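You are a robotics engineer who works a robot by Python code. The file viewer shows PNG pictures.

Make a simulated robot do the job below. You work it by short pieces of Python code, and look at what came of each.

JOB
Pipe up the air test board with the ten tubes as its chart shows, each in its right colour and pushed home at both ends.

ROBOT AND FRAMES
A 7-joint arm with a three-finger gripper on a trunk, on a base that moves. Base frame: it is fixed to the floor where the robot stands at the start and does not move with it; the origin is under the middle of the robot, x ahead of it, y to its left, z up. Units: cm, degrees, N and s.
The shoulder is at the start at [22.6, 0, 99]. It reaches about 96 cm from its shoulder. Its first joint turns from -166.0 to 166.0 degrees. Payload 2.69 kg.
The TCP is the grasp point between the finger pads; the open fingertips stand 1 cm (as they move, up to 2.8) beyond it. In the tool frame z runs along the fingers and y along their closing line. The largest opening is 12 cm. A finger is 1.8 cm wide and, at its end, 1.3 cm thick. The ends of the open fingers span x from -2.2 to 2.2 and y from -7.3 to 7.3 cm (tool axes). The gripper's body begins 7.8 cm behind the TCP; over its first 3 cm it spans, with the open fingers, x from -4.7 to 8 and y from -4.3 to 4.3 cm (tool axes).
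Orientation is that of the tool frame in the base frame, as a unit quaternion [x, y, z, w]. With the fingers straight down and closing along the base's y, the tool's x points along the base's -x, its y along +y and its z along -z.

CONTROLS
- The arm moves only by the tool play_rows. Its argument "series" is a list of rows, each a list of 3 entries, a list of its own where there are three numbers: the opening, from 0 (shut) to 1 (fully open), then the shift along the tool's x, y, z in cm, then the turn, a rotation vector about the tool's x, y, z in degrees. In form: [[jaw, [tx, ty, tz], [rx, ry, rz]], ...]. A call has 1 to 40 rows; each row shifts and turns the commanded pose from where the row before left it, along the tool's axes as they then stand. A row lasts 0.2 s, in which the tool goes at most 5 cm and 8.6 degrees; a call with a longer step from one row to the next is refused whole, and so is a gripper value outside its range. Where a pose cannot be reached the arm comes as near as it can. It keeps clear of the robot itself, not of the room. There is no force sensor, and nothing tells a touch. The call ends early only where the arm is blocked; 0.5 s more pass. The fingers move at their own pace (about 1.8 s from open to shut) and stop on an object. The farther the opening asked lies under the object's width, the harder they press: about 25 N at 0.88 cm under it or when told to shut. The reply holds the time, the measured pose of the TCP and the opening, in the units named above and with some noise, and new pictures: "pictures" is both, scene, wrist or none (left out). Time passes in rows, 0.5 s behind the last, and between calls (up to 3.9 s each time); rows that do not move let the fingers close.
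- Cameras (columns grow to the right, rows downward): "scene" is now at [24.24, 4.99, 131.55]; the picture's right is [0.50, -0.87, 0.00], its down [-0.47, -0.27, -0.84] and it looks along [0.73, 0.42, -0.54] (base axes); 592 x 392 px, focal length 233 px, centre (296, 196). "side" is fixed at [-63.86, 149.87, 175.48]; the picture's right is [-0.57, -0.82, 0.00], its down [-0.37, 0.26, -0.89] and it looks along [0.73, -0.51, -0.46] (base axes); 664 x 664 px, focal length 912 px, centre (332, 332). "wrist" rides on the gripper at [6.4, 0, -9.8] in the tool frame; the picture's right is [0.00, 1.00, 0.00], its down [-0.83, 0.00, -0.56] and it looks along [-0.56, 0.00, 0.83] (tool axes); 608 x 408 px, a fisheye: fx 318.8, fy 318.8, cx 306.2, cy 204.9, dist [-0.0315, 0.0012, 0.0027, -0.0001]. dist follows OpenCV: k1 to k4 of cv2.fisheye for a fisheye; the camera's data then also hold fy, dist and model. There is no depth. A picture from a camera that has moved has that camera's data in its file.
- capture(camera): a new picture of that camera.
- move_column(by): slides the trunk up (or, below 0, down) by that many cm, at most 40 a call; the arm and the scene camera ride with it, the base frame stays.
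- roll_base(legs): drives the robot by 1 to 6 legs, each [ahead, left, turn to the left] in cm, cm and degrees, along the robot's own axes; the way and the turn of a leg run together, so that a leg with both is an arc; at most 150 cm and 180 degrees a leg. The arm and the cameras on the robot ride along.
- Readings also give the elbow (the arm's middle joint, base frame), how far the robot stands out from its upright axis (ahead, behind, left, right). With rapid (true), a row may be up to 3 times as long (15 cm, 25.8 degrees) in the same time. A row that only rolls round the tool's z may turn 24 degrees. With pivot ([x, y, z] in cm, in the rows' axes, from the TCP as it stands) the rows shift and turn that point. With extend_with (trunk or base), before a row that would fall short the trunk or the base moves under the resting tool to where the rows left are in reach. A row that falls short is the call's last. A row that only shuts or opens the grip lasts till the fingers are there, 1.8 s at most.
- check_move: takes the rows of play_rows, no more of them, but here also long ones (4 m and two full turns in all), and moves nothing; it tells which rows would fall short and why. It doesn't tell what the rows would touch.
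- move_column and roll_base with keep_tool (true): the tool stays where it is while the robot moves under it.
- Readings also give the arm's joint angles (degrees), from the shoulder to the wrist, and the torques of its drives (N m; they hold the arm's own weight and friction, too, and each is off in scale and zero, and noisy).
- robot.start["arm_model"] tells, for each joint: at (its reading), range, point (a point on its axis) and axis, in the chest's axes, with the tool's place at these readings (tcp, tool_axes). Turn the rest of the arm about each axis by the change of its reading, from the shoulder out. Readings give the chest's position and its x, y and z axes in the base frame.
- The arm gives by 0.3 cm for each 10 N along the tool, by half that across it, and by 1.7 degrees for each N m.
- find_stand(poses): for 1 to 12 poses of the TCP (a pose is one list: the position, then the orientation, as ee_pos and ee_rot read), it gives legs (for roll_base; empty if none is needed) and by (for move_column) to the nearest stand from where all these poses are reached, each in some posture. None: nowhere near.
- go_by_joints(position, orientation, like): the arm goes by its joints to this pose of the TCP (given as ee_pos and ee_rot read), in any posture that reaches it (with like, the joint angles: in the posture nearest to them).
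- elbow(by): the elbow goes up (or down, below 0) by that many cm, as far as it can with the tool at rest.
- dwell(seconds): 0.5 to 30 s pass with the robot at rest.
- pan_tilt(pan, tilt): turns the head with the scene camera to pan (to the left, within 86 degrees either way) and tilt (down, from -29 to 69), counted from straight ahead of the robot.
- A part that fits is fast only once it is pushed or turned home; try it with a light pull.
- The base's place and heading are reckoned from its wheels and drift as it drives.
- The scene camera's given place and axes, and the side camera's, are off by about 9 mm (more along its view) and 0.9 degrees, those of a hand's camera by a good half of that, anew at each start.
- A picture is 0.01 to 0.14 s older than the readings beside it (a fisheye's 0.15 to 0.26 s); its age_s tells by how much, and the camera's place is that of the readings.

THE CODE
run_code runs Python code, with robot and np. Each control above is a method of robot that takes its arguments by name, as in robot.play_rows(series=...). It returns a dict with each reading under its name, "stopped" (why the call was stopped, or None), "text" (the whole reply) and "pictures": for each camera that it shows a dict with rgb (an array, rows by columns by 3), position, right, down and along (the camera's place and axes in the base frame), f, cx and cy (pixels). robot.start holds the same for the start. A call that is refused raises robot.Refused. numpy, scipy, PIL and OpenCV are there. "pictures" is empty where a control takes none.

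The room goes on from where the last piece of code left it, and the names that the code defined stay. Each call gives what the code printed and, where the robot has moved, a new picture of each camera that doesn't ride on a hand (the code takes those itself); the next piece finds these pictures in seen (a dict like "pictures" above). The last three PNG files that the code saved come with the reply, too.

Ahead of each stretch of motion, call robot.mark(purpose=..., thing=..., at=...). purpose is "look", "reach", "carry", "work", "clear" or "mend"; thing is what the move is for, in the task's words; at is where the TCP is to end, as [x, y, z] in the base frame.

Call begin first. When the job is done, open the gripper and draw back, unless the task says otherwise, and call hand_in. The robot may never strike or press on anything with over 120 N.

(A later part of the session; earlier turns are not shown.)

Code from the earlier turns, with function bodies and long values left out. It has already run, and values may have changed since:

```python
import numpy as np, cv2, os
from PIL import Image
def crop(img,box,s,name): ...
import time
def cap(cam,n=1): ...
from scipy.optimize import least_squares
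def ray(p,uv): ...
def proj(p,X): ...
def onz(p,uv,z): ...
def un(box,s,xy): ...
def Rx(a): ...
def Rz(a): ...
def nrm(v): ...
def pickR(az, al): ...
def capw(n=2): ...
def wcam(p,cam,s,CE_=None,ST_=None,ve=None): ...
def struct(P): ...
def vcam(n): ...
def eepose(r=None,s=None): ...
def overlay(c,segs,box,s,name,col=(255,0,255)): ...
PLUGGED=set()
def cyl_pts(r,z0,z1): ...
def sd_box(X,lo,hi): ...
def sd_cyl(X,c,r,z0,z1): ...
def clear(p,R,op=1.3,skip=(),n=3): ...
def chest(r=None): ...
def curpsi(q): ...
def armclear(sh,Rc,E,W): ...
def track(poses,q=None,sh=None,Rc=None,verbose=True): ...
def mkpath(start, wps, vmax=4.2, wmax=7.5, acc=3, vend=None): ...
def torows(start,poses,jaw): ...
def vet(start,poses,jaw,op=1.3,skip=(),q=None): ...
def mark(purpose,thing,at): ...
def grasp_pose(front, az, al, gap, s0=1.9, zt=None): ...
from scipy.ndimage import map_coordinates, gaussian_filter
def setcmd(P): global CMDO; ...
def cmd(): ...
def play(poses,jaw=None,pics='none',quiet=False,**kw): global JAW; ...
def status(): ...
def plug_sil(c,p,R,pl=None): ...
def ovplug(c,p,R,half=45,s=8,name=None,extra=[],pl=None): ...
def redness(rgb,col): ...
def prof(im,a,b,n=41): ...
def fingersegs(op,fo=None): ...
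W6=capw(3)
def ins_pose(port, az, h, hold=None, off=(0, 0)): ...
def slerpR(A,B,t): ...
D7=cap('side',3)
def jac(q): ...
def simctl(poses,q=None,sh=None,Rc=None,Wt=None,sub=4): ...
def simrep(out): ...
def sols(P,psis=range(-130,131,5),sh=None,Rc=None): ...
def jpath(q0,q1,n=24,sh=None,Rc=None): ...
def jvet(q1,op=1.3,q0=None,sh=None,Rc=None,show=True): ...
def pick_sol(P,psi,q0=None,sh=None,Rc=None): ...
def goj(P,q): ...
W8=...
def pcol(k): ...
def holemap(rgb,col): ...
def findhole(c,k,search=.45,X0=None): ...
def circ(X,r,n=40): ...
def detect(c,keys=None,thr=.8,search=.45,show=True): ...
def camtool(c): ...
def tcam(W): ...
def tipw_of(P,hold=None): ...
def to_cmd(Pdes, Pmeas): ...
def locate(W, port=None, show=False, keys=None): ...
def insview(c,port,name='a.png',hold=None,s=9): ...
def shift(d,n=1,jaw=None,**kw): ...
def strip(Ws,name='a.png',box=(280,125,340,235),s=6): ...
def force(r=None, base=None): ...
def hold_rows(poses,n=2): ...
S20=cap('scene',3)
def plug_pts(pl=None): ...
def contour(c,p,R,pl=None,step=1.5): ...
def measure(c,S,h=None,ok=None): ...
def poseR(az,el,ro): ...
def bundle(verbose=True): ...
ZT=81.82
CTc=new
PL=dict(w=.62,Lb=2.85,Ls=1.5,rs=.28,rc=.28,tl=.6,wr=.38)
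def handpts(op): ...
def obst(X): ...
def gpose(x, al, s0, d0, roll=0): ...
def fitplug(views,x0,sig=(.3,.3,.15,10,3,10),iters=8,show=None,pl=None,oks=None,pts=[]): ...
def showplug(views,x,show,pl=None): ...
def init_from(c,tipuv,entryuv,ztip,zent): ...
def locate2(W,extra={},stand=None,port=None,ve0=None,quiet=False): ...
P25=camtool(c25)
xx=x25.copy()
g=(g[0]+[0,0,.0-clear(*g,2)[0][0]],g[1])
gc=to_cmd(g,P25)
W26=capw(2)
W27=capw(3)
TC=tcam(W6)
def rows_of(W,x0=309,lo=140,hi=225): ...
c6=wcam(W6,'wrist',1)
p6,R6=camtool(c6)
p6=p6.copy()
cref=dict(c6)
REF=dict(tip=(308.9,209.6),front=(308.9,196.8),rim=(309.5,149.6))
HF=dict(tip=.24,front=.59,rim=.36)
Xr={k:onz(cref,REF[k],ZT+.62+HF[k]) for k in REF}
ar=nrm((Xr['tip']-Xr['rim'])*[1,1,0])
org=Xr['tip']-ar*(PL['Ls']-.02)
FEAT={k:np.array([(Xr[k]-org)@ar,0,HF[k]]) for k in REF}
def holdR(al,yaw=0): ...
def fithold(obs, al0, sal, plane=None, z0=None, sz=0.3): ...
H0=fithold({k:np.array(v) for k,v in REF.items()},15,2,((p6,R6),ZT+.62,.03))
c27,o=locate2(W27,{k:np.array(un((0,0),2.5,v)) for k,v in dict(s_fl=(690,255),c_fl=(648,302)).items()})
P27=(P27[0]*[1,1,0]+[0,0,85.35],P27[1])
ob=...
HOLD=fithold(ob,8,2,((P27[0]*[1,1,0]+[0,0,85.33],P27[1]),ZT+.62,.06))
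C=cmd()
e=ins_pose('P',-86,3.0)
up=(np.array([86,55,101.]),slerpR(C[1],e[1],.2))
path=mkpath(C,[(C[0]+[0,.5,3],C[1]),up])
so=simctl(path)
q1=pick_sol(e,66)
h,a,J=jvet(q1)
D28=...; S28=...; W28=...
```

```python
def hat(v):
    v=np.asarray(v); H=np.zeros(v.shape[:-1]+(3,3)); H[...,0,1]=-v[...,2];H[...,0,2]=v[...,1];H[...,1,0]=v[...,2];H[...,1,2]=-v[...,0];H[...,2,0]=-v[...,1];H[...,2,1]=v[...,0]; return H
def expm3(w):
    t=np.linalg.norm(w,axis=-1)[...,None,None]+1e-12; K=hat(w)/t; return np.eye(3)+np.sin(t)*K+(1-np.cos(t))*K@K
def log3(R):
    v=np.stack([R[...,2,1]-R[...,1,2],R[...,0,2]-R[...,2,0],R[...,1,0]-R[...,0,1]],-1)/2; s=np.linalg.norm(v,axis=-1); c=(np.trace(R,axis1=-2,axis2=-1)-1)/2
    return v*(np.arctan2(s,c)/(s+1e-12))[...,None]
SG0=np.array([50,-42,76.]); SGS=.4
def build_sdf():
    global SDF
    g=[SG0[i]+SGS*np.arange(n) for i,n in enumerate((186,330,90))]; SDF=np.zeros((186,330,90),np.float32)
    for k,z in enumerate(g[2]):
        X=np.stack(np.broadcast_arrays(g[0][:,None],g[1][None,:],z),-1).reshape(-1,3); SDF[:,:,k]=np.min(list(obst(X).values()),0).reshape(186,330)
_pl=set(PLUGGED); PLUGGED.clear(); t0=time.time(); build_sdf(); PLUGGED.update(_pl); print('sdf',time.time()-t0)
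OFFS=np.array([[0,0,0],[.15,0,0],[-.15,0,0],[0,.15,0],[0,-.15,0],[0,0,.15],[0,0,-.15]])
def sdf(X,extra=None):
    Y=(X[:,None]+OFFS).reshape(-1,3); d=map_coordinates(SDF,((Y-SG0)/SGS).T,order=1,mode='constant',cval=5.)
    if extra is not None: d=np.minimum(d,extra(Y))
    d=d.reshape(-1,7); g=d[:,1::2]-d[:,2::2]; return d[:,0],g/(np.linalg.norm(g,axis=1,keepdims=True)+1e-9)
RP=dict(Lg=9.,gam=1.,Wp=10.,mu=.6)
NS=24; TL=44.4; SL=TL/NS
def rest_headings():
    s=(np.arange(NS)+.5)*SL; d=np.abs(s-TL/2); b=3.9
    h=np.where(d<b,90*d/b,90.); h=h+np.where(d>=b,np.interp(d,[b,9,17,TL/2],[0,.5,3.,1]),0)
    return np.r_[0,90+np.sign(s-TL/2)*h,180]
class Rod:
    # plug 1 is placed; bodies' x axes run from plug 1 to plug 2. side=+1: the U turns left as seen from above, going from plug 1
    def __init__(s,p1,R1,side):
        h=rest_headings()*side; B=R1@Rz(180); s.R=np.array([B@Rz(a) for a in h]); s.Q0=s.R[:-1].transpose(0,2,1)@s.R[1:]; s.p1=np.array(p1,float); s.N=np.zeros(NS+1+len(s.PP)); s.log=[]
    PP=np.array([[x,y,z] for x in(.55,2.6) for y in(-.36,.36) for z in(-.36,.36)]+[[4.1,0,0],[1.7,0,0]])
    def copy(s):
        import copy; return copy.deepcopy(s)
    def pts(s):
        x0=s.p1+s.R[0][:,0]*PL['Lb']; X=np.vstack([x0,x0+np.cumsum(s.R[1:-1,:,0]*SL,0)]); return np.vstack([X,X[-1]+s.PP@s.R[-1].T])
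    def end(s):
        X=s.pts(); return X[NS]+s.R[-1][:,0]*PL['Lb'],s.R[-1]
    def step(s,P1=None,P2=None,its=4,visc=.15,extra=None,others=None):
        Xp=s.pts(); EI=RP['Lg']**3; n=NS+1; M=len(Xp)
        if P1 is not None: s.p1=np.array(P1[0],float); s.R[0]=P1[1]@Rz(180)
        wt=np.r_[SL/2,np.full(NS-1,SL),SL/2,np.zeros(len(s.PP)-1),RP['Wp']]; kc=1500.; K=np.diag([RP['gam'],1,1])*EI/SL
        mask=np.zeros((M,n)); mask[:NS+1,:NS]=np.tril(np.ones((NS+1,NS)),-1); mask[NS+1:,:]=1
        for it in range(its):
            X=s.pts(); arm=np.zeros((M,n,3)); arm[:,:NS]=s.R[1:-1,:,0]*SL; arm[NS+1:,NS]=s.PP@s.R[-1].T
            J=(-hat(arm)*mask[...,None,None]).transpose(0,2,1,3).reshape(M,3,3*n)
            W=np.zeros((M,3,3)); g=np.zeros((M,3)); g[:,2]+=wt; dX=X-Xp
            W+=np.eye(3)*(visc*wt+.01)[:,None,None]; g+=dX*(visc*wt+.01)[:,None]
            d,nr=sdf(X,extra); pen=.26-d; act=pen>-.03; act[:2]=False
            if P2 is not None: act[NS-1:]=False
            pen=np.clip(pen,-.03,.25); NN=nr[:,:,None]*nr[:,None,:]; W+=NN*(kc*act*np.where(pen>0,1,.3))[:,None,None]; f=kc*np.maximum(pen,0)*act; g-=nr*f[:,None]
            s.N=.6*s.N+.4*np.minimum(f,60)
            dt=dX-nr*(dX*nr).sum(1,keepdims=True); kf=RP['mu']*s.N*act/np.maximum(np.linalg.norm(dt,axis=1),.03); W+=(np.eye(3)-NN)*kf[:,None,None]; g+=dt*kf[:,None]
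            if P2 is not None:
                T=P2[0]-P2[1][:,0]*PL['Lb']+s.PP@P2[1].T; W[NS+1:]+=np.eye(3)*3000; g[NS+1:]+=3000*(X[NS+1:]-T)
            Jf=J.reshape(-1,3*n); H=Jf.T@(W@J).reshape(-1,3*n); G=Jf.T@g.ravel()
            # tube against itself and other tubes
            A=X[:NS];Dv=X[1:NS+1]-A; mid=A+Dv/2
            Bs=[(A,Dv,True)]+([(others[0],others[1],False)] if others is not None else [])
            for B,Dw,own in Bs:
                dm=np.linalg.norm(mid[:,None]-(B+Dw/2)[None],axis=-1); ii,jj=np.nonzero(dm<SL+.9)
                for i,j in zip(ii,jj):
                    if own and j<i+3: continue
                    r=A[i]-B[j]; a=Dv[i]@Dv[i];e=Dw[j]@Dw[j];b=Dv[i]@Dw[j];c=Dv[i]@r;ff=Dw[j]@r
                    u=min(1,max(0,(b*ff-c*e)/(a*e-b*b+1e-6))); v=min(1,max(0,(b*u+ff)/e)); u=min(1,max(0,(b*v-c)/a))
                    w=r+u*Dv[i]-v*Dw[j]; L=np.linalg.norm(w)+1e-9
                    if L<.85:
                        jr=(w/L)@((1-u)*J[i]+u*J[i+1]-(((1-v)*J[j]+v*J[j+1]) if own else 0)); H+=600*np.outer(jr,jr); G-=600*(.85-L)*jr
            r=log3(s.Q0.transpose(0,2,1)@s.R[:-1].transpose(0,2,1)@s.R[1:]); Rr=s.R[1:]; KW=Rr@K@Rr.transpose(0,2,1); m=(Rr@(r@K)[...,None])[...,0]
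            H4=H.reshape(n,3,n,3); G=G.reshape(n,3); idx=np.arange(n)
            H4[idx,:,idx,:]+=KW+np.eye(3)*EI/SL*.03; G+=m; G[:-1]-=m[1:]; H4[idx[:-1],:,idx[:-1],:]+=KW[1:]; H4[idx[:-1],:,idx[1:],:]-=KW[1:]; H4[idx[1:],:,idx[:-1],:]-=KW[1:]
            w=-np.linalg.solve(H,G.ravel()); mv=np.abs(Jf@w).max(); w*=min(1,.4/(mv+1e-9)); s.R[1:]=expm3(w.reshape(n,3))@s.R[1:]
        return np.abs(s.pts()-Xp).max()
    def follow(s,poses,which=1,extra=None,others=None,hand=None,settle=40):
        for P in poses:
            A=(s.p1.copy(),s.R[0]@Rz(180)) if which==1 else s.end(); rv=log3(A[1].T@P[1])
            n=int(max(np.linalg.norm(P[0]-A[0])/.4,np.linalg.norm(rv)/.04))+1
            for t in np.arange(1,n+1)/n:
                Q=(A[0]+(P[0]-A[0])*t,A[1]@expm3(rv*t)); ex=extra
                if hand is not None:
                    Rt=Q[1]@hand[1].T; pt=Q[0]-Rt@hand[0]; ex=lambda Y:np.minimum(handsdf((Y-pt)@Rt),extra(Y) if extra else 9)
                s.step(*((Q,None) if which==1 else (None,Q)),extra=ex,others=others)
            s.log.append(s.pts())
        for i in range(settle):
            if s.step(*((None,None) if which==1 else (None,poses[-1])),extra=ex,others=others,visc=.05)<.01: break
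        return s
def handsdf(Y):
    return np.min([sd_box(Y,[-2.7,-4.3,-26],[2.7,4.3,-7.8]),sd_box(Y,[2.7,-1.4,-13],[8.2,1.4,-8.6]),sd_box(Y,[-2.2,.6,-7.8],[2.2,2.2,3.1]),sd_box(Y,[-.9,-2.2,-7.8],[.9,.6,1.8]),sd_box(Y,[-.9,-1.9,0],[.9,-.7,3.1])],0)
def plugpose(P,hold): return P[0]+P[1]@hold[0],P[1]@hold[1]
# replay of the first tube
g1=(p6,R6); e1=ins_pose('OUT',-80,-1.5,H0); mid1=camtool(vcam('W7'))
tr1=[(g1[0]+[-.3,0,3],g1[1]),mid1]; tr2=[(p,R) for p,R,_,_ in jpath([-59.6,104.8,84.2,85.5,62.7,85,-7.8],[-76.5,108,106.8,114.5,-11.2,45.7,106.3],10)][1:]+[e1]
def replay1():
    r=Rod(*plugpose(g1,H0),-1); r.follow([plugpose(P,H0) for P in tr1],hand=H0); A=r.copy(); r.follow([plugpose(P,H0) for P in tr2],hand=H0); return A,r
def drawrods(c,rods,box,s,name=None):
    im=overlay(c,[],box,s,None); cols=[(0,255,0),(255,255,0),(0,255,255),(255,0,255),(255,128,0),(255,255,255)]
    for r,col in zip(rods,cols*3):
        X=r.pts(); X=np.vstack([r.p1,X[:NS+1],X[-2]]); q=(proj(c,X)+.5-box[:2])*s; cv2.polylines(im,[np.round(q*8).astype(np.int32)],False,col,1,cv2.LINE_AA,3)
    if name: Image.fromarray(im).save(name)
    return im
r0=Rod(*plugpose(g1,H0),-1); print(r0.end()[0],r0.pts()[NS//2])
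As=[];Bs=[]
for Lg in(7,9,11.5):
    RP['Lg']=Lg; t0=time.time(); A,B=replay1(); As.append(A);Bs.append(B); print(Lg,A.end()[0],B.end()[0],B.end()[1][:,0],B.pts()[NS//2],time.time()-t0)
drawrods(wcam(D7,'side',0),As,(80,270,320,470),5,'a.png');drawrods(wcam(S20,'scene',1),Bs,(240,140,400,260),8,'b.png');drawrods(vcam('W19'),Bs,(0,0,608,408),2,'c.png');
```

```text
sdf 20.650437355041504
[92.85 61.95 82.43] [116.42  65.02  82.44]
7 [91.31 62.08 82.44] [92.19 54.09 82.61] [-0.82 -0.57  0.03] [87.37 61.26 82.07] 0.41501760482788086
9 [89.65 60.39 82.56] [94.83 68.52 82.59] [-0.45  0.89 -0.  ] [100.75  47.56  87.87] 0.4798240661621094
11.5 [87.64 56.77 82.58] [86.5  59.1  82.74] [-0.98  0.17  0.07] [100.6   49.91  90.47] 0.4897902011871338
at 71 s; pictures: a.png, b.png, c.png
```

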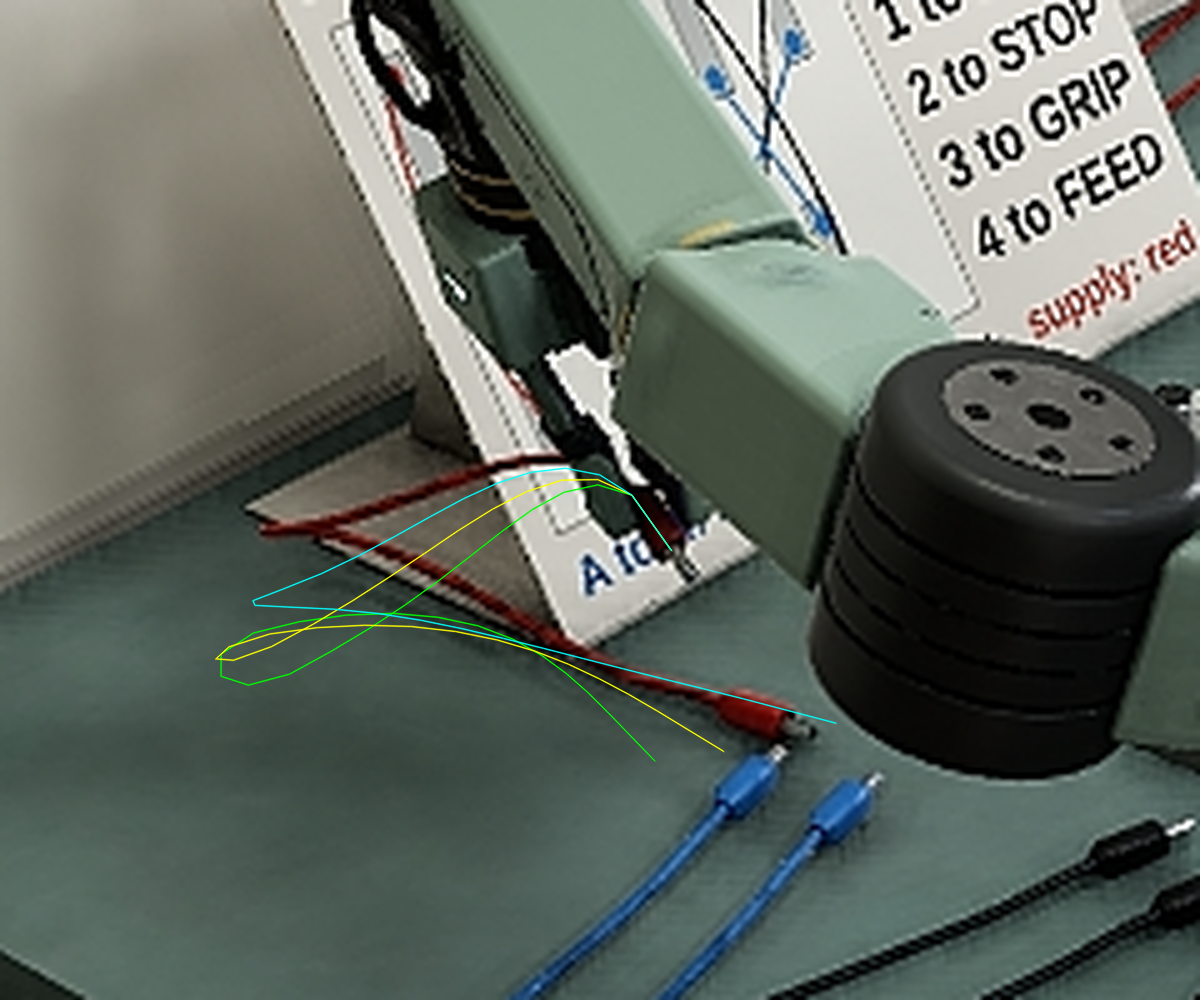

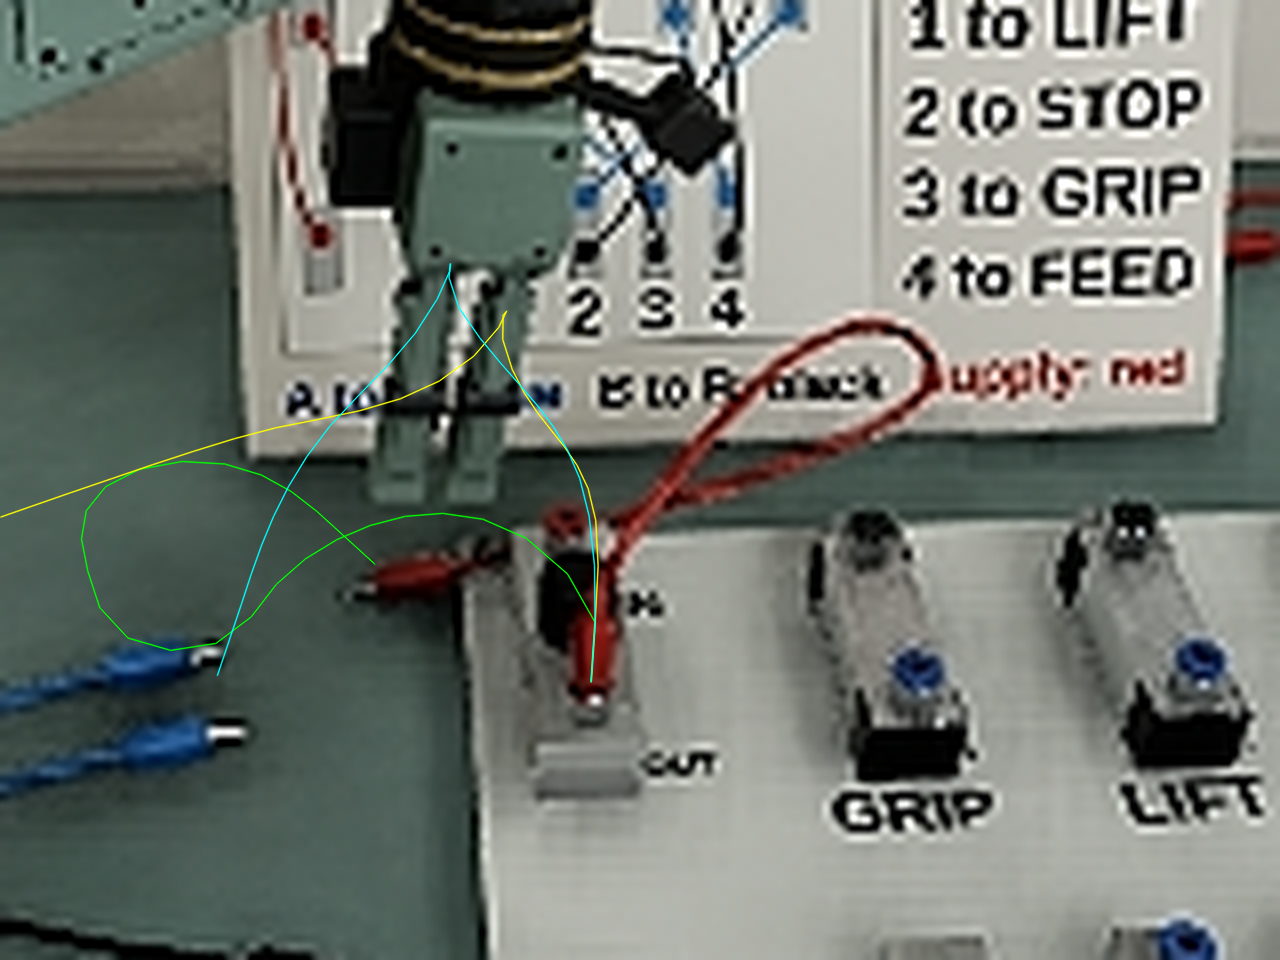

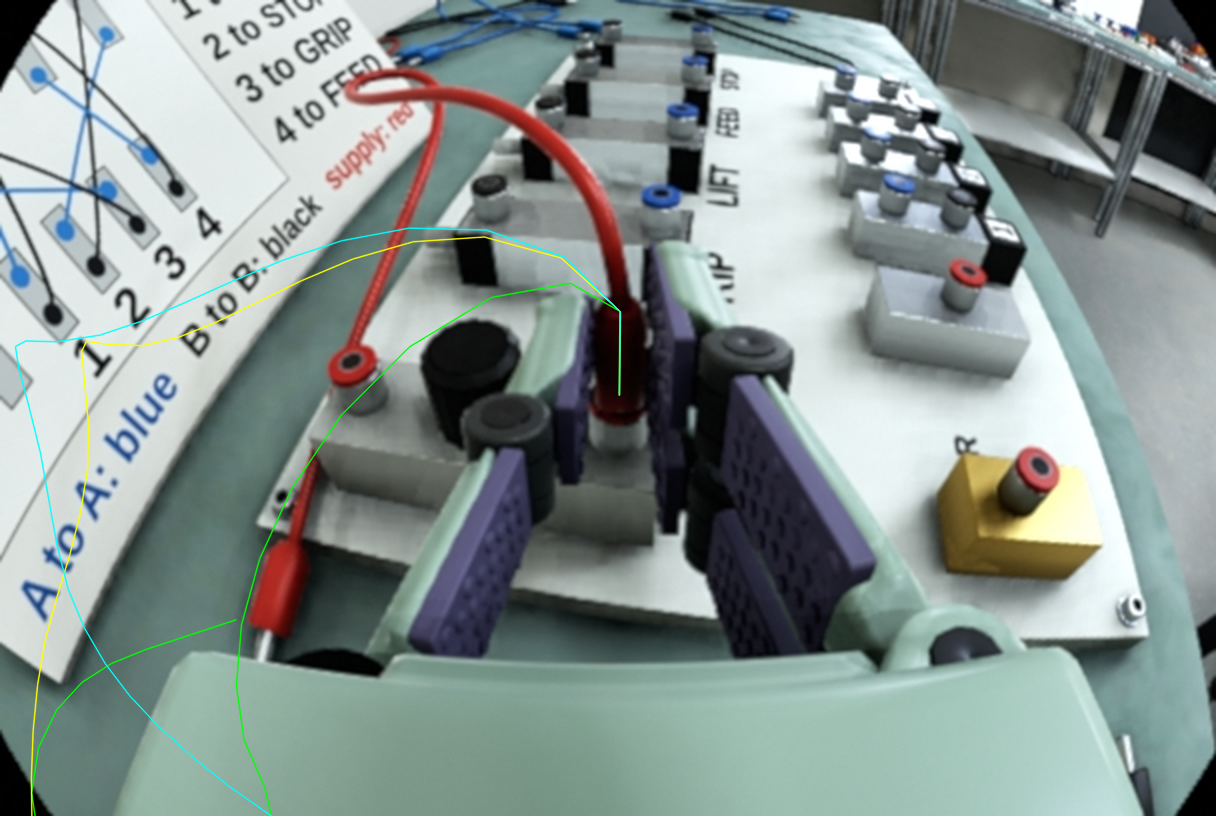

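```python
def U_(box,s,L): return np.array([un(box,s,p) for p in L])
cD7=wcam(D7,'side',0);cS20=wcam(S20,'scene',1);cS28=wcam(S28,'scene',1);cD28=wcam(D28,'side',0);c28=wcam(W28,'wrist',1)
OA=[(cD7,U_((80,270),5,[(565,458),(480,472),(400,497),(330,522),(265,528),(420,572),(520,625),(620,676),(715,700),(812,733)]))]
OB=[(cS20,U_((240,140),8,[(610,565),(660,500),(730,420),(800,355),(870,323),(932,365),(880,425),(780,467),(680,497),(350,597)])),(vcam('W19'),U_((0,0),2,[(612,250),(580,170),(520,115),(440,92),(350,92),(400,75),(440,110),(415,200),(360,335),(305,500)]))]
OC=[(cS28,U_((260,150),6,[(335,385),(400,355),(500,342),(580,318),(640,280),(715,265),(735,220),(710,188),(670,225),(600,295),(588,340),(615,430),(640,540)])),(cD28,U_((200,270),5,[(545,470),(580,410),(680,320),(745,255),(750,200),(742,112),(778,160),(745,232),(820,272),(900,322),(955,380)]))]
def rodcost(r,O):
    X=r.pts(); X=np.vstack([X[:NS+1],X[-2]]); X=np.vstack([X[:-1]*(1-t)+X[1:]*t for t in(0,.25,.5,.75)]); L=[]
    for c,uv in O:
        for p in uv: o,d=ray(c,p); L.append(np.linalg.norm(np.cross(X-o,d),axis=1).min())
    return np.sqrt(np.mean(np.square(L)))
print(os.cpu_count())
rng=np.random.default_rng(0); RES=[]; t0=time.time()
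while time.time()-t0<50:
    RP.update(Lg=rng.uniform(11,19),gam=rng.uniform(.4,1.2),Wp=np.exp(rng.uniform(np.log(3),np.log(45))),mu=rng.uniform(.2,1))
    A,B=replay1(); RES.append((rodcost(A,OA),rodcost(B,OB),dict(RP),B))
RES.sort(key=lambda r:r[0]+r[1])
for r in RES[:10]: print('%.2f %.2f'%r[:2],{k:round(float(v),2) for k,v in r[2].items()},r[3].end()[0],r[3].end()[1][:,0])
drawrods(cS20,[r[3] for r in RES[:4]],(240,140,400,260),8,'b.png');drawrods(vcam('W19'),[r[3] for r in RES[:4]],(0,0,608,408),2,'c.png');
```

```text
2
1.05 5.19 {'Lg': 14.32, 'gam': 1.06, 'Wp': 3.08, 'mu': 0.49} [93.38 61.48 82.58] [-0.6   0.8  -0.04]
0.64 5.61 {'Lg': 13.13, 'gam': 0.83, 'Wp': 9.95, 'mu': 0.94} [86.85 59.81 82.74] [-0.96  0.28  0.08]
1.06 5.24 {'Lg': 13.9, 'gam': 0.73, 'Wp': 13.0, 'mu': 0.29} [88.41 58.93 82.63] [-0.83  0.55  0.03]
0.85 5.64 {'Lg': 11.88, 'gam': 0.9, 'Wp': 9.2, 'mu': 0.69} [87.38 61.67 82.65] [-0.93  0.37  0.03]
3.47 3.03 {'Lg': 18.43, 'gam': 0.45, 'Wp': 29.28, 'mu': 0.25} [88.26 49.59 83.4 ] [-0.04  0.53 -0.85]
1.05 5.49 {'Lg': 12.08, 'gam': 0.98, 'Wp': 12.44, 'mu': 0.45} [87.66 60.65 82.63] [-0.9   0.43  0.02]
0.91 5.65 {'Lg': 11.66, 'gam': 0.68, 'Wp': 12.26, 'mu': 0.54} [87.16 60.9  82.61] [-0.95  0.32  0.02]
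1.42 5.18 {'Lg': 15.0, 'gam': 1.0, 'Wp': 4.85, 'mu': 0.51} [91.33 60.54 82.59] [-0.69  0.73  0.  ]
3.38 3.23 {'Lg': 18.32, 'gam': 0.5, 'Wp': 3.66, 'mu': 0.26} [84.7  46.08 89.12] [ 0.67  0.12 -0.73]
1.33 5.30 {'Lg': 15.49, 'gam': 0.86, 'Wp': 5.07, 'mu': 0.62} [90.79 61.04 82.61] [-0.75  0.67  0.01]
at 71 s; pictures: b.png, c.png
```

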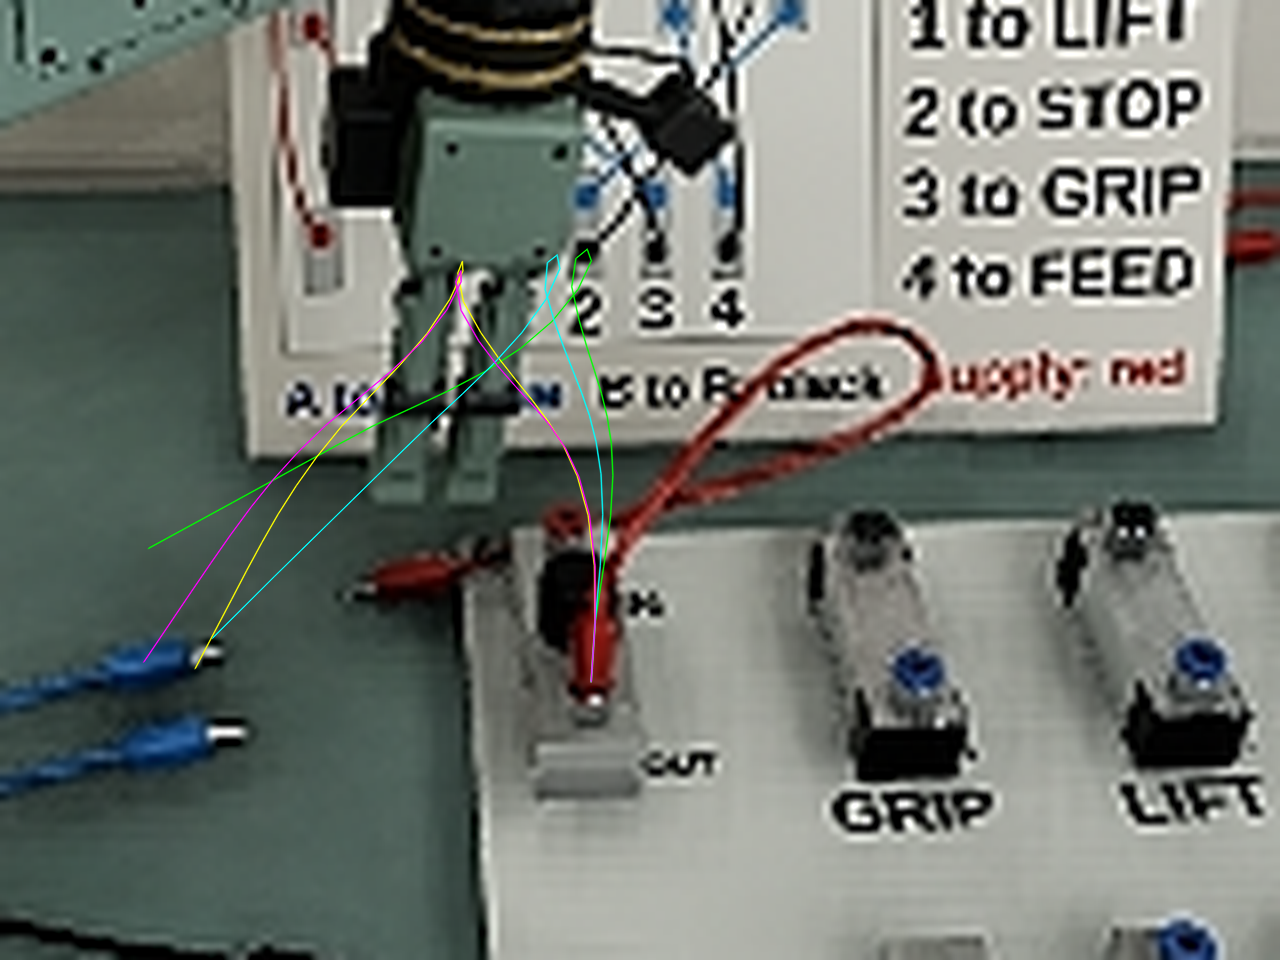

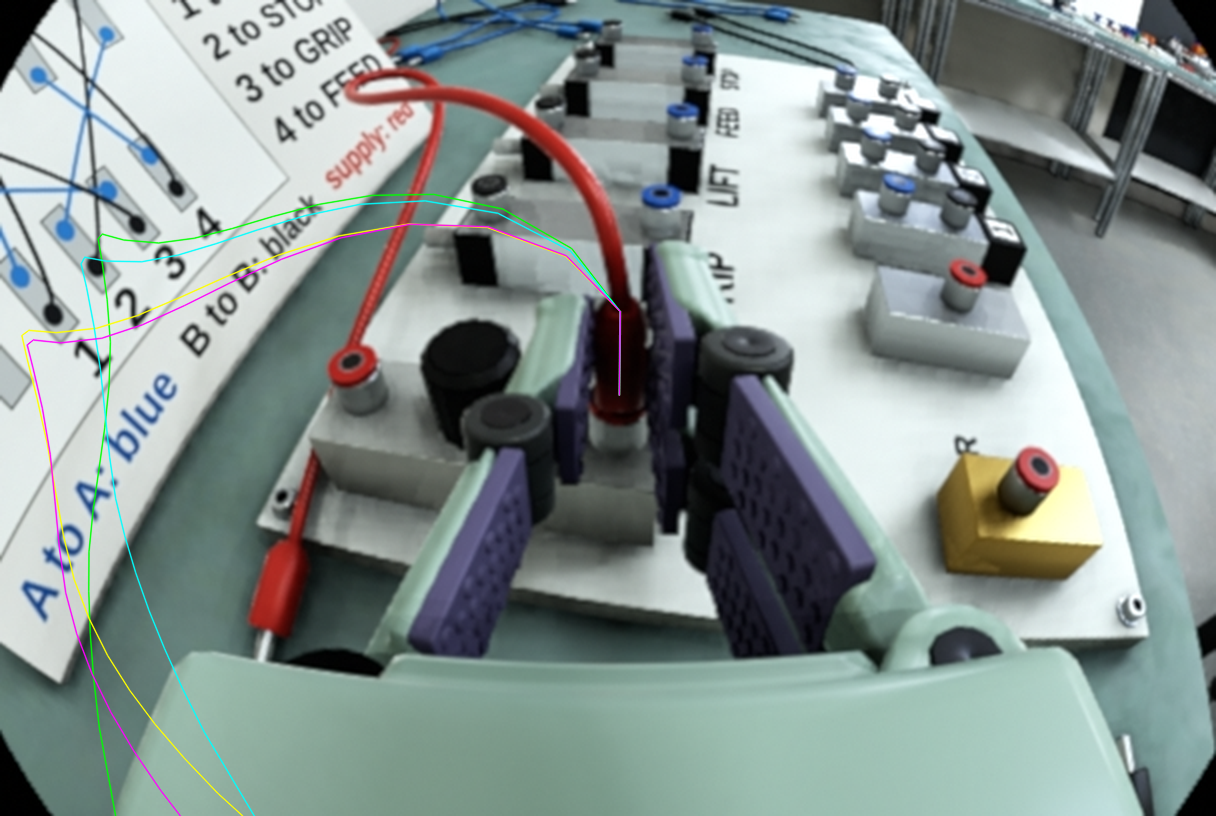

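```python
import re
_src_step=None
def _step(s,P1=None,P2=None,its=4,visc=.15,extra=None,others=None,push=None):
    Xp=s.pts(); EI=RP['Lg']**3; n=NS+1; M=len(Xp)
    if P1 is not None: s.p1=np.array(P1[0],float); s.R[0]=P1[1]@Rz(180)
    wt=np.r_[SL/2,np.full(NS-1,SL),SL/2,np.zeros(len(s.PP)-1),RP['Wp']]; kc=1500.; K=np.diag([RP['gam'],1,1])*EI/SL; ks=np.ones(n); ks[[0,-1]]=RP.get('ke',2.)
    mask=np.zeros((M,n)); mask[:NS+1,:NS]=np.tril(np.ones((NS+1,NS)),-1); mask[NS+1:,:]=1
    mu=np.r_[np.full(NS+1,RP.get('mut',.3)),np.full(len(s.PP),RP['mu'])]
    for it in range(its):
        X=s.pts(); arm=np.zeros((M,n,3)); arm[:,:NS]=s.R[1:-1,:,0]*SL; arm[NS+1:,NS]=s.PP@s.R[-1].T
        J=(-hat(arm)*mask[...,None,None]).transpose(0,2,1,3).reshape(M,3,3*n)
        W=np.zeros((M,3,3)); g=np.zeros((M,3)); g[:,2]+=wt; dX=X-Xp
        if push is not None: g[NS//2]-=push
        W+=np.eye(3)*(visc*np.minimum(wt,6)+.01)[:,None,None]; g+=dX*(visc*np.minimum(wt,6)+.01)[:,None]
        d,nr=sdf(X,extra); pen=.26-d; act=pen>-.03; act[:2]=False
        if P2 is not None: act[NS-1:]=False
        pen=np.clip(pen,-.03,.25); NN=nr[:,:,None]*nr[:,None,:]; W+=NN*(kc*act*np.where(pen>0,1,.3))[:,None,None]; f=kc*np.maximum(pen,0)*act; g-=nr*f[:,None]
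        s.N=.6*s.N+.4*np.minimum(f,60)
        dt=dX-nr*(dX*nr).sum(1,keepdims=True); kf=mu*s.N*act/np.maximum(np.linalg.norm(dt,axis=1),.03); W+=(np.eye(3)-NN)*kf[:,None,None]; g+=dt*kf[:,None]
        if P2 is not None:
            T=P2[0]-P2[1][:,0]*PL['Lb']+s.PP@P2[1].T; W[NS+1:]+=np.eye(3)*3000; g[NS+1:]+=3000*(X[NS+1:]-T)
        Jf=J.reshape(-1,3*n); H=Jf.T@(W@J).reshape(-1,3*n); G=Jf.T@g.ravel()
        A=X[:NS];Dv=X[1:NS+1]-A; mid=A+Dv/2
        Bs=[(A,Dv,True)]+([(others[0],others[1],False)] if others is not None else [])
        for B,Dw,own in Bs:
            dm=np.linalg.norm(mid[:,None]-(B+Dw/2)[None],axis=-1); near=dm<SL+.9
            if own: near=np.triu(near,3)
            for i,j in zip(*np.nonzero(near)):
                r=A[i]-B[j]; a=Dv[i]@Dv[i];e=Dw[j]@Dw[j];b=Dv[i]@Dw[j];c=Dv[i]@r;ff=Dw[j]@r
                u=min(1,max(0,(b*ff-c*e)/(a*e-b*b+1e-6))); v=min(1,max(0,(b*u+ff)/e)); u=min(1,max(0,(b*v-c)/a))
                w=r+u*Dv[i]-v*Dw[j]; L=np.linalg.norm(w)+1e-9
                if L<.85:
                    jr=(w/L)@((1-u)*J[i]+u*J[i+1]-(((1-v)*J[j]+v*J[j+1]) if own else 0)); H+=600*np.outer(jr,jr); G-=600*(.85-L)*jr
        r=log3(s.Q0.transpose(0,2,1)@s.R[:-1].transpose(0,2,1)@s.R[1:]); Rr=s.R[1:]; KW=Rr@K@Rr.transpose(0,2,1)*ks[:,None,None]; m=(Rr@(r@K)[...,None])[...,0]*ks[:,None]
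        H4=H.reshape(n,3,n,3); G=G.reshape(n,3); idx=np.arange(n)
        H4[idx,:,idx,:]+=KW+np.eye(3)*EI/SL*.02; G+=m; G[:-1]-=m[1:]; H4[idx[:-1],:,idx[:-1],:]+=KW[1:]; H4[idx[:-1],:,idx[1:],:]-=KW[1:]; H4[idx[1:],:,idx[:-1],:]-=KW[1:]
        w=-np.linalg.solve(H,G.ravel()); mv=np.abs(Jf@w).max(); w*=min(1,.4/(mv+1e-9)); s.R[1:]=expm3(w.reshape(n,3))@s.R[1:]
    return np.abs(s.pts()-Xp).max()
Rod.step=_step
def _follow(s,poses,which=1,extra=None,others=None,hand=None,settle=150):
    ex=extra
    for P in poses:
        A=(s.p1.copy(),s.R[0]@Rz(180)) if which==1 else s.end(); rv=log3(A[1].T@P[1])
        n=int(max(np.linalg.norm(P[0]-A[0])/.35,np.linalg.norm(rv)/.03))+1
        for t in np.arange(1,n+1)/n:
            Q=(A[0]+(P[0]-A[0])*t,A[1]@expm3(rv*t)); ex=extra
            if hand is not None:
                Rt=Q[1]@hand[1].T; pt=Q[0]-Rt@hand[0]; ex=lambda Y:np.minimum(handsdf((Y-pt)@Rt),extra(Y) if extra else 9)
            s.step(*((Q,None) if which==1 else (None,Q)),extra=ex,others=others,visc=.1)
        s.log.append(s.pts())
    for i in range(settle):
        if s.step(*((None,None) if which==1 else (None,poses[-1])),extra=ex,others=others,visc=.03)<.008: break
    return s
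Rod.follow=_follow
RES=[]; t0=time.time()
while time.time()-t0<100:
    RP.update(Lg=rng.uniform(11,19),gam=rng.uniform(.4,1.2),Wp=np.exp(rng.uniform(np.log(3),np.log(45))),mu=rng.uniform(.2,1),mut=rng.uniform(.05,.4),ke=rng.choice([2,4,10]))
    A,B=replay1(); RES.append((rodcost(A,OA),rodcost(B,OB),dict(RP),B))
RES.sort(key=lambda r:r[0]+r[1]); print(len(RES))
for r in RES[:12]: print('%.2f %.2f'%r[:2],{k:round(float(v),2) for k,v in r[2].items()},r[3].end()[0],r[3].end()[1][:,0])
drawrods(cS20,[r[3] for r in RES[:4]],(240,140,400,260),8,'b.png');drawrods(vcam('W19'),[r[3] for r in RES[:4]],(0,0,608,408),2,'c.png');
```

```text
123
2.41 1.32 {'Lg': 12.74, 'gam': 0.46, 'Wp': 13.34, 'mu': 0.35, 'mut': 0.07, 'ke': 10.0} [87.44 55.64 82.56] [-0.18  0.9  -0.39]
2.27 2.10 {'Lg': 13.17, 'gam': 0.85, 'Wp': 17.25, 'mu': 0.36, 'mut': 0.06, 'ke': 10.0} [86.11 53.82 82.65] [ 0.06  0.88 -0.46]
3.81 1.20 {'Lg': 14.08, 'gam': 0.54, 'Wp': 23.63, 'mu': 0.88, 'mut': 0.1, 'ke': 10.0} [88.83 52.28 82.79] [ 0.01  0.81 -0.58]
3.71 2.24 {'Lg': 16.94, 'gam': 0.83, 'Wp': 27.62, 'mu': 0.65, 'mut': 0.09, 'ke': 4.0} [86.48 47.59 86.81] [ 0.34  0.4  -0.85]
3.55 2.45 {'Lg': 16.85, 'gam': 0.85, 'Wp': 34.32, 'mu': 0.56, 'mut': 0.19, 'ke': 2.0} [86.86 48.57 84.62] [ 0.07  0.5  -0.86]
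1.01 5.12 {'Lg': 11.0, 'gam': 0.91, 'Wp': 6.78, 'mu': 0.7, 'mut': 0.14, 'ke': 4.0} [87.89 60.49 82.67] [-0.74  0.67  0.04]
1.23 4.96 {'Lg': 11.12, 'gam': 0.97, 'Wp': 8.83, 'mu': 0.6, 'mut': 0.12, 'ke': 10.0} [85.36 57.78 82.68] [-0.8   0.59  0.05]
1.13 5.09 {'Lg': 11.62, 'gam': 1.02, 'Wp': 4.19, 'mu': 0.75, 'mut': 0.19, 'ke': 4.0} [87.96 60.55 82.71] [-0.73  0.68  0.05]
1.19 5.12 {'Lg': 11.0, 'gam': 0.79, 'Wp': 15.57, 'mu': 0.27, 'mut': 0.13, 'ke': 10.0} [90.04 62.15 82.57] [-0.69  0.72 -0.02]
3.73 2.61 {'Lg': 17.16, 'gam': 1.15, 'Wp': 13.33, 'mu': 0.94, 'mut': 0.17, 'ke': 4.0} [85.47 47.48 88.51] [ 0.6   0.27 -0.75]
4.08 2.31 {'Lg': 17.58, 'gam': 0.54, 'Wp': 30.1, 'mu': 0.91, 'mut': 0.08, 'ke': 4.0} [87.78 49.72 84.12] [ 0.04  0.58 -0.81]
1.43 4.97 {'Lg': 12.13, 'gam': 1.04, 'Wp': 5.81, 'mu': 0.25, 'mut': 0.26, 'ke': 2.0} [85.3  54.07 82.64] [-0.92  0.4   0.05]
at 71 s; pictures: b.png, c.png
```

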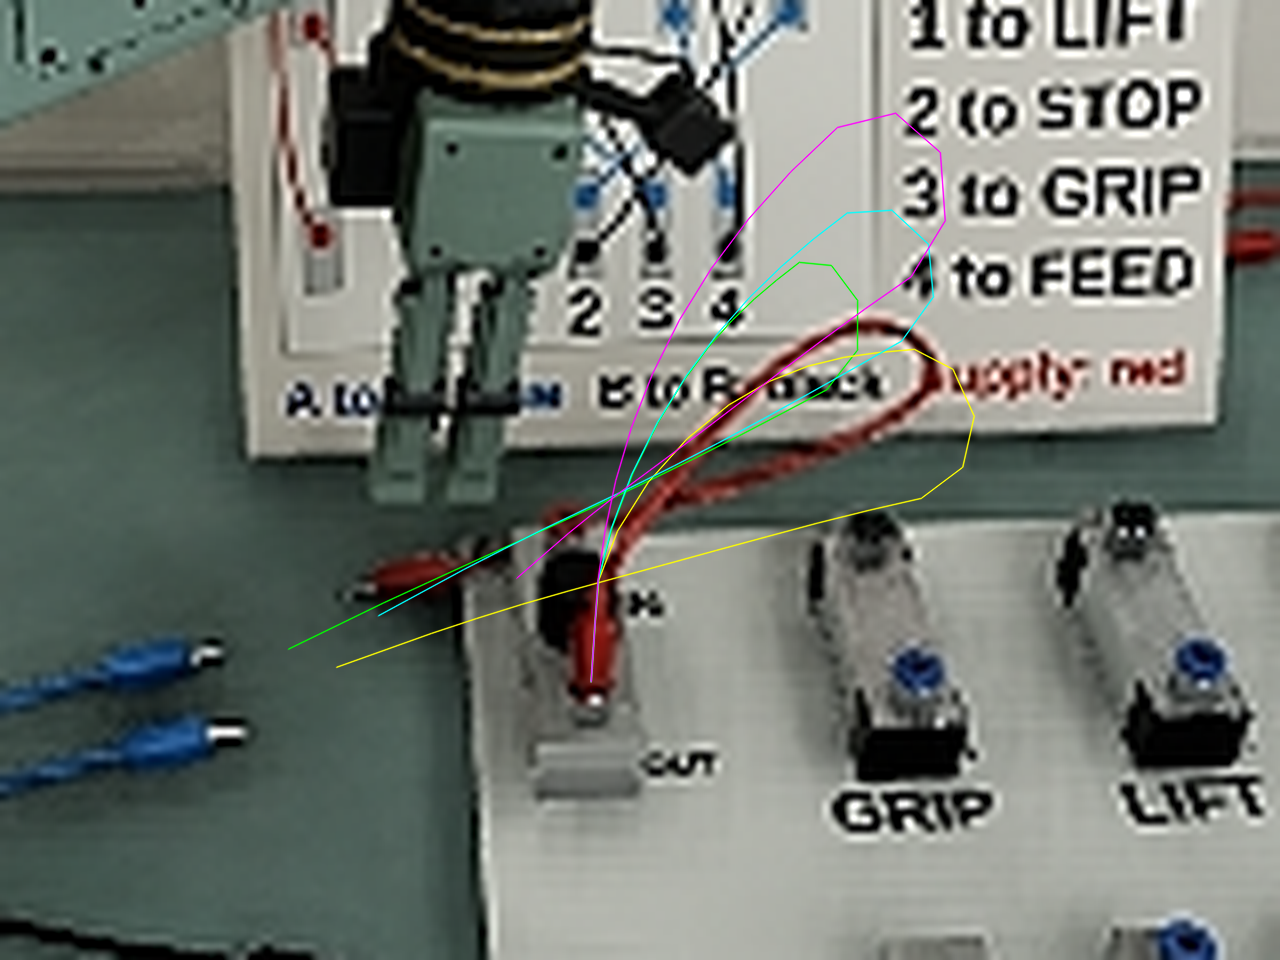

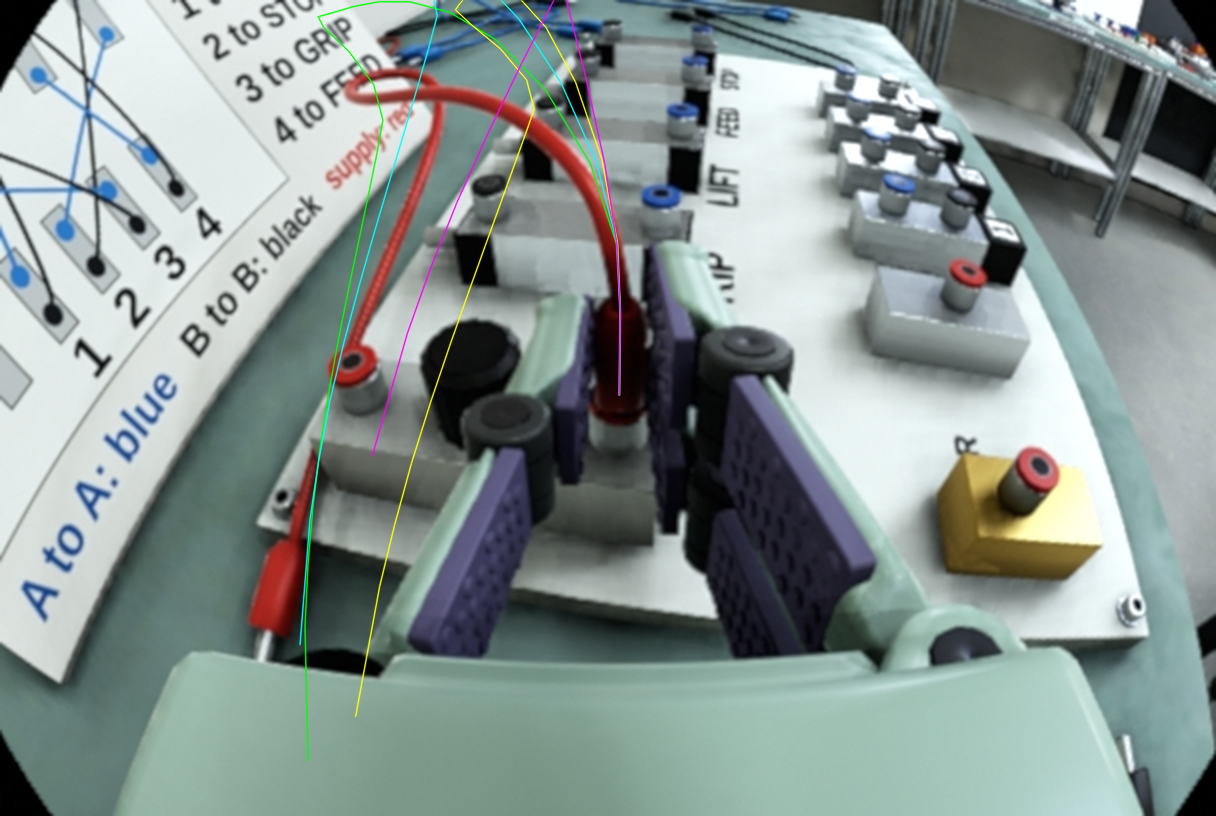

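```python
def snap(rod,P):
    # the held plug's frame, rolled by quarter turns to lie nearest the model's free plug
    R2=rod.end()[1]; k=max(range(4),key=lambda k:np.trace(R2.T@P[1]@Rx(90*k))); return Rx(90*k)
P28=camtool(c28); Cg=(P27[0]*[1,1,0]+[0,0,85.33],P27[1])
tr3=[Cg,(Cg[0]+[0,.5,3],Cg[1]),up]+[(p,R) for p,R,_,_ in jpath([-53.4,107.4,76,91.4,64.6,95.7,53.5],[-78.6,104.6,109,137.2,-20.8,33.3,123.6],10)][1:-1]+[P28]
def replay2(kk=0):
    A,r=replay1()
    for i in range(45): r.step(push=np.array([0,-1.,.3])*min(i,6),visc=.03)
    P=np.array([89.92,53.2,82.45]),poseR(91,11,0); P=(P[0],P[1]@snap(r,P)@Rx(kk)); r.follow([(P[0]+[0,0,1],P[1]),P],2); B=r.copy()
    K=snap(r,plugpose(Cg,HOLD)); h=(HOLD[0],HOLD[1]@K); r.follow([plugpose(P,h) for P in tr3],2,hand=h); return A,B,r,h
RES=[]; t0=time.time()
while time.time()-t0<150:
    RP.update(Lg=rng.uniform(9.5,14),gam=rng.uniform(.5,1.5),Wp=np.exp(rng.uniform(np.log(5),np.log(25))),mu=rng.uniform(.4,1),mut=rng.uniform(.05,.3),ke=rng.choice([2,4,8])); kk=rng.choice([0,0,90,-90])
    A,B,C_,h=replay2(kk); RES.append((rodcost(A,OA),rodcost(B,OB),rodcost(C_,OC),dict(RP,kk=kk),B,C_,h))
RES.sort(key=lambda r:r[0]*.5+r[1]+r[2]); print(len(RES))
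for r in RES[:12]: print('%.2f %.2f %.2f'%r[:3],{k:round(float(v),2) for k,v in r[3].items()})
drawrods(cS20,[r[4] for r in RES[:4]],(240,140,400,260),7,'a.png');drawrods(cS28,[r[5] for r in RES[:4]],(260,150,460,320),5,'b.png');drawrods(cD28,[r[5] for r in RES[:4]],(200,270,460,470),4,'c.png');
```

```text
42
2.70 1.04 1.04 {'Lg': 13.38, 'gam': 1.26, 'Wp': 8.75, 'mu': 0.75, 'mut': 0.25, 'ke': 8.0, 'kk': 0.0}
2.88 1.12 1.19 {'Lg': 13.02, 'gam': 1.2, 'Wp': 18.94, 'mu': 0.73, 'mut': 0.21, 'ke': 4.0, 'kk': 0.0}
2.67 1.17 1.70 {'Lg': 13.47, 'gam': 0.83, 'Wp': 14.53, 'mu': 0.74, 'mut': 0.12, 'ke': 4.0, 'kk': 90.0}
0.95 2.37 2.10 {'Lg': 10.3, 'gam': 0.98, 'Wp': 6.18, 'mu': 0.58, 'mut': 0.14, 'ke': 8.0, 'kk': 0.0}
1.38 1.58 2.71 {'Lg': 10.36, 'gam': 1.2, 'Wp': 5.02, 'mu': 0.87, 'mut': 0.05, 'ke': 4.0, 'kk': 0.0}
2.54 1.96 1.96 {'Lg': 13.98, 'gam': 1.15, 'Wp': 10.51, 'mu': 0.74, 'mut': 0.06, 'ke': 2.0, 'kk': 0.0}
1.10 4.88 0.82 {'Lg': 12.41, 'gam': 1.25, 'Wp': 5.42, 'mu': 0.56, 'mut': 0.14, 'ke': 2.0, 'kk': -90.0}
2.34 2.51 2.82 {'Lg': 12.03, 'gam': 1.48, 'Wp': 17.65, 'mu': 0.69, 'mut': 0.1, 'ke': 4.0, 'kk': 0.0}
2.53 1.38 3.86 {'Lg': 13.96, 'gam': 0.75, 'Wp': 5.34, 'mu': 0.78, 'mut': 0.19, 'ke': 2.0, 'kk': 0.0}
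1.67 0.75 5.02 {'Lg': 12.8, 'gam': 1.44, 'Wp': 9.46, 'mu': 0.63, 'mut': 0.18, 'ke': 4.0, 'kk': 0.0}
2.10 0.92 4.66 {'Lg': 13.43, 'gam': 1.37, 'Wp': 10.78, 'mu': 0.42, 'mut': 0.24, 'ke': 8.0, 'kk': -90.0}
1.82 2.81 2.92 {'Lg': 11.16, 'gam': 1.0, 'Wp': 18.09, 'mu': 0.56, 'mut': 0.09, 'ke': 8.0, 'kk': 90.0}
at 71 s; pictures: a.png, b.png, c.png
```

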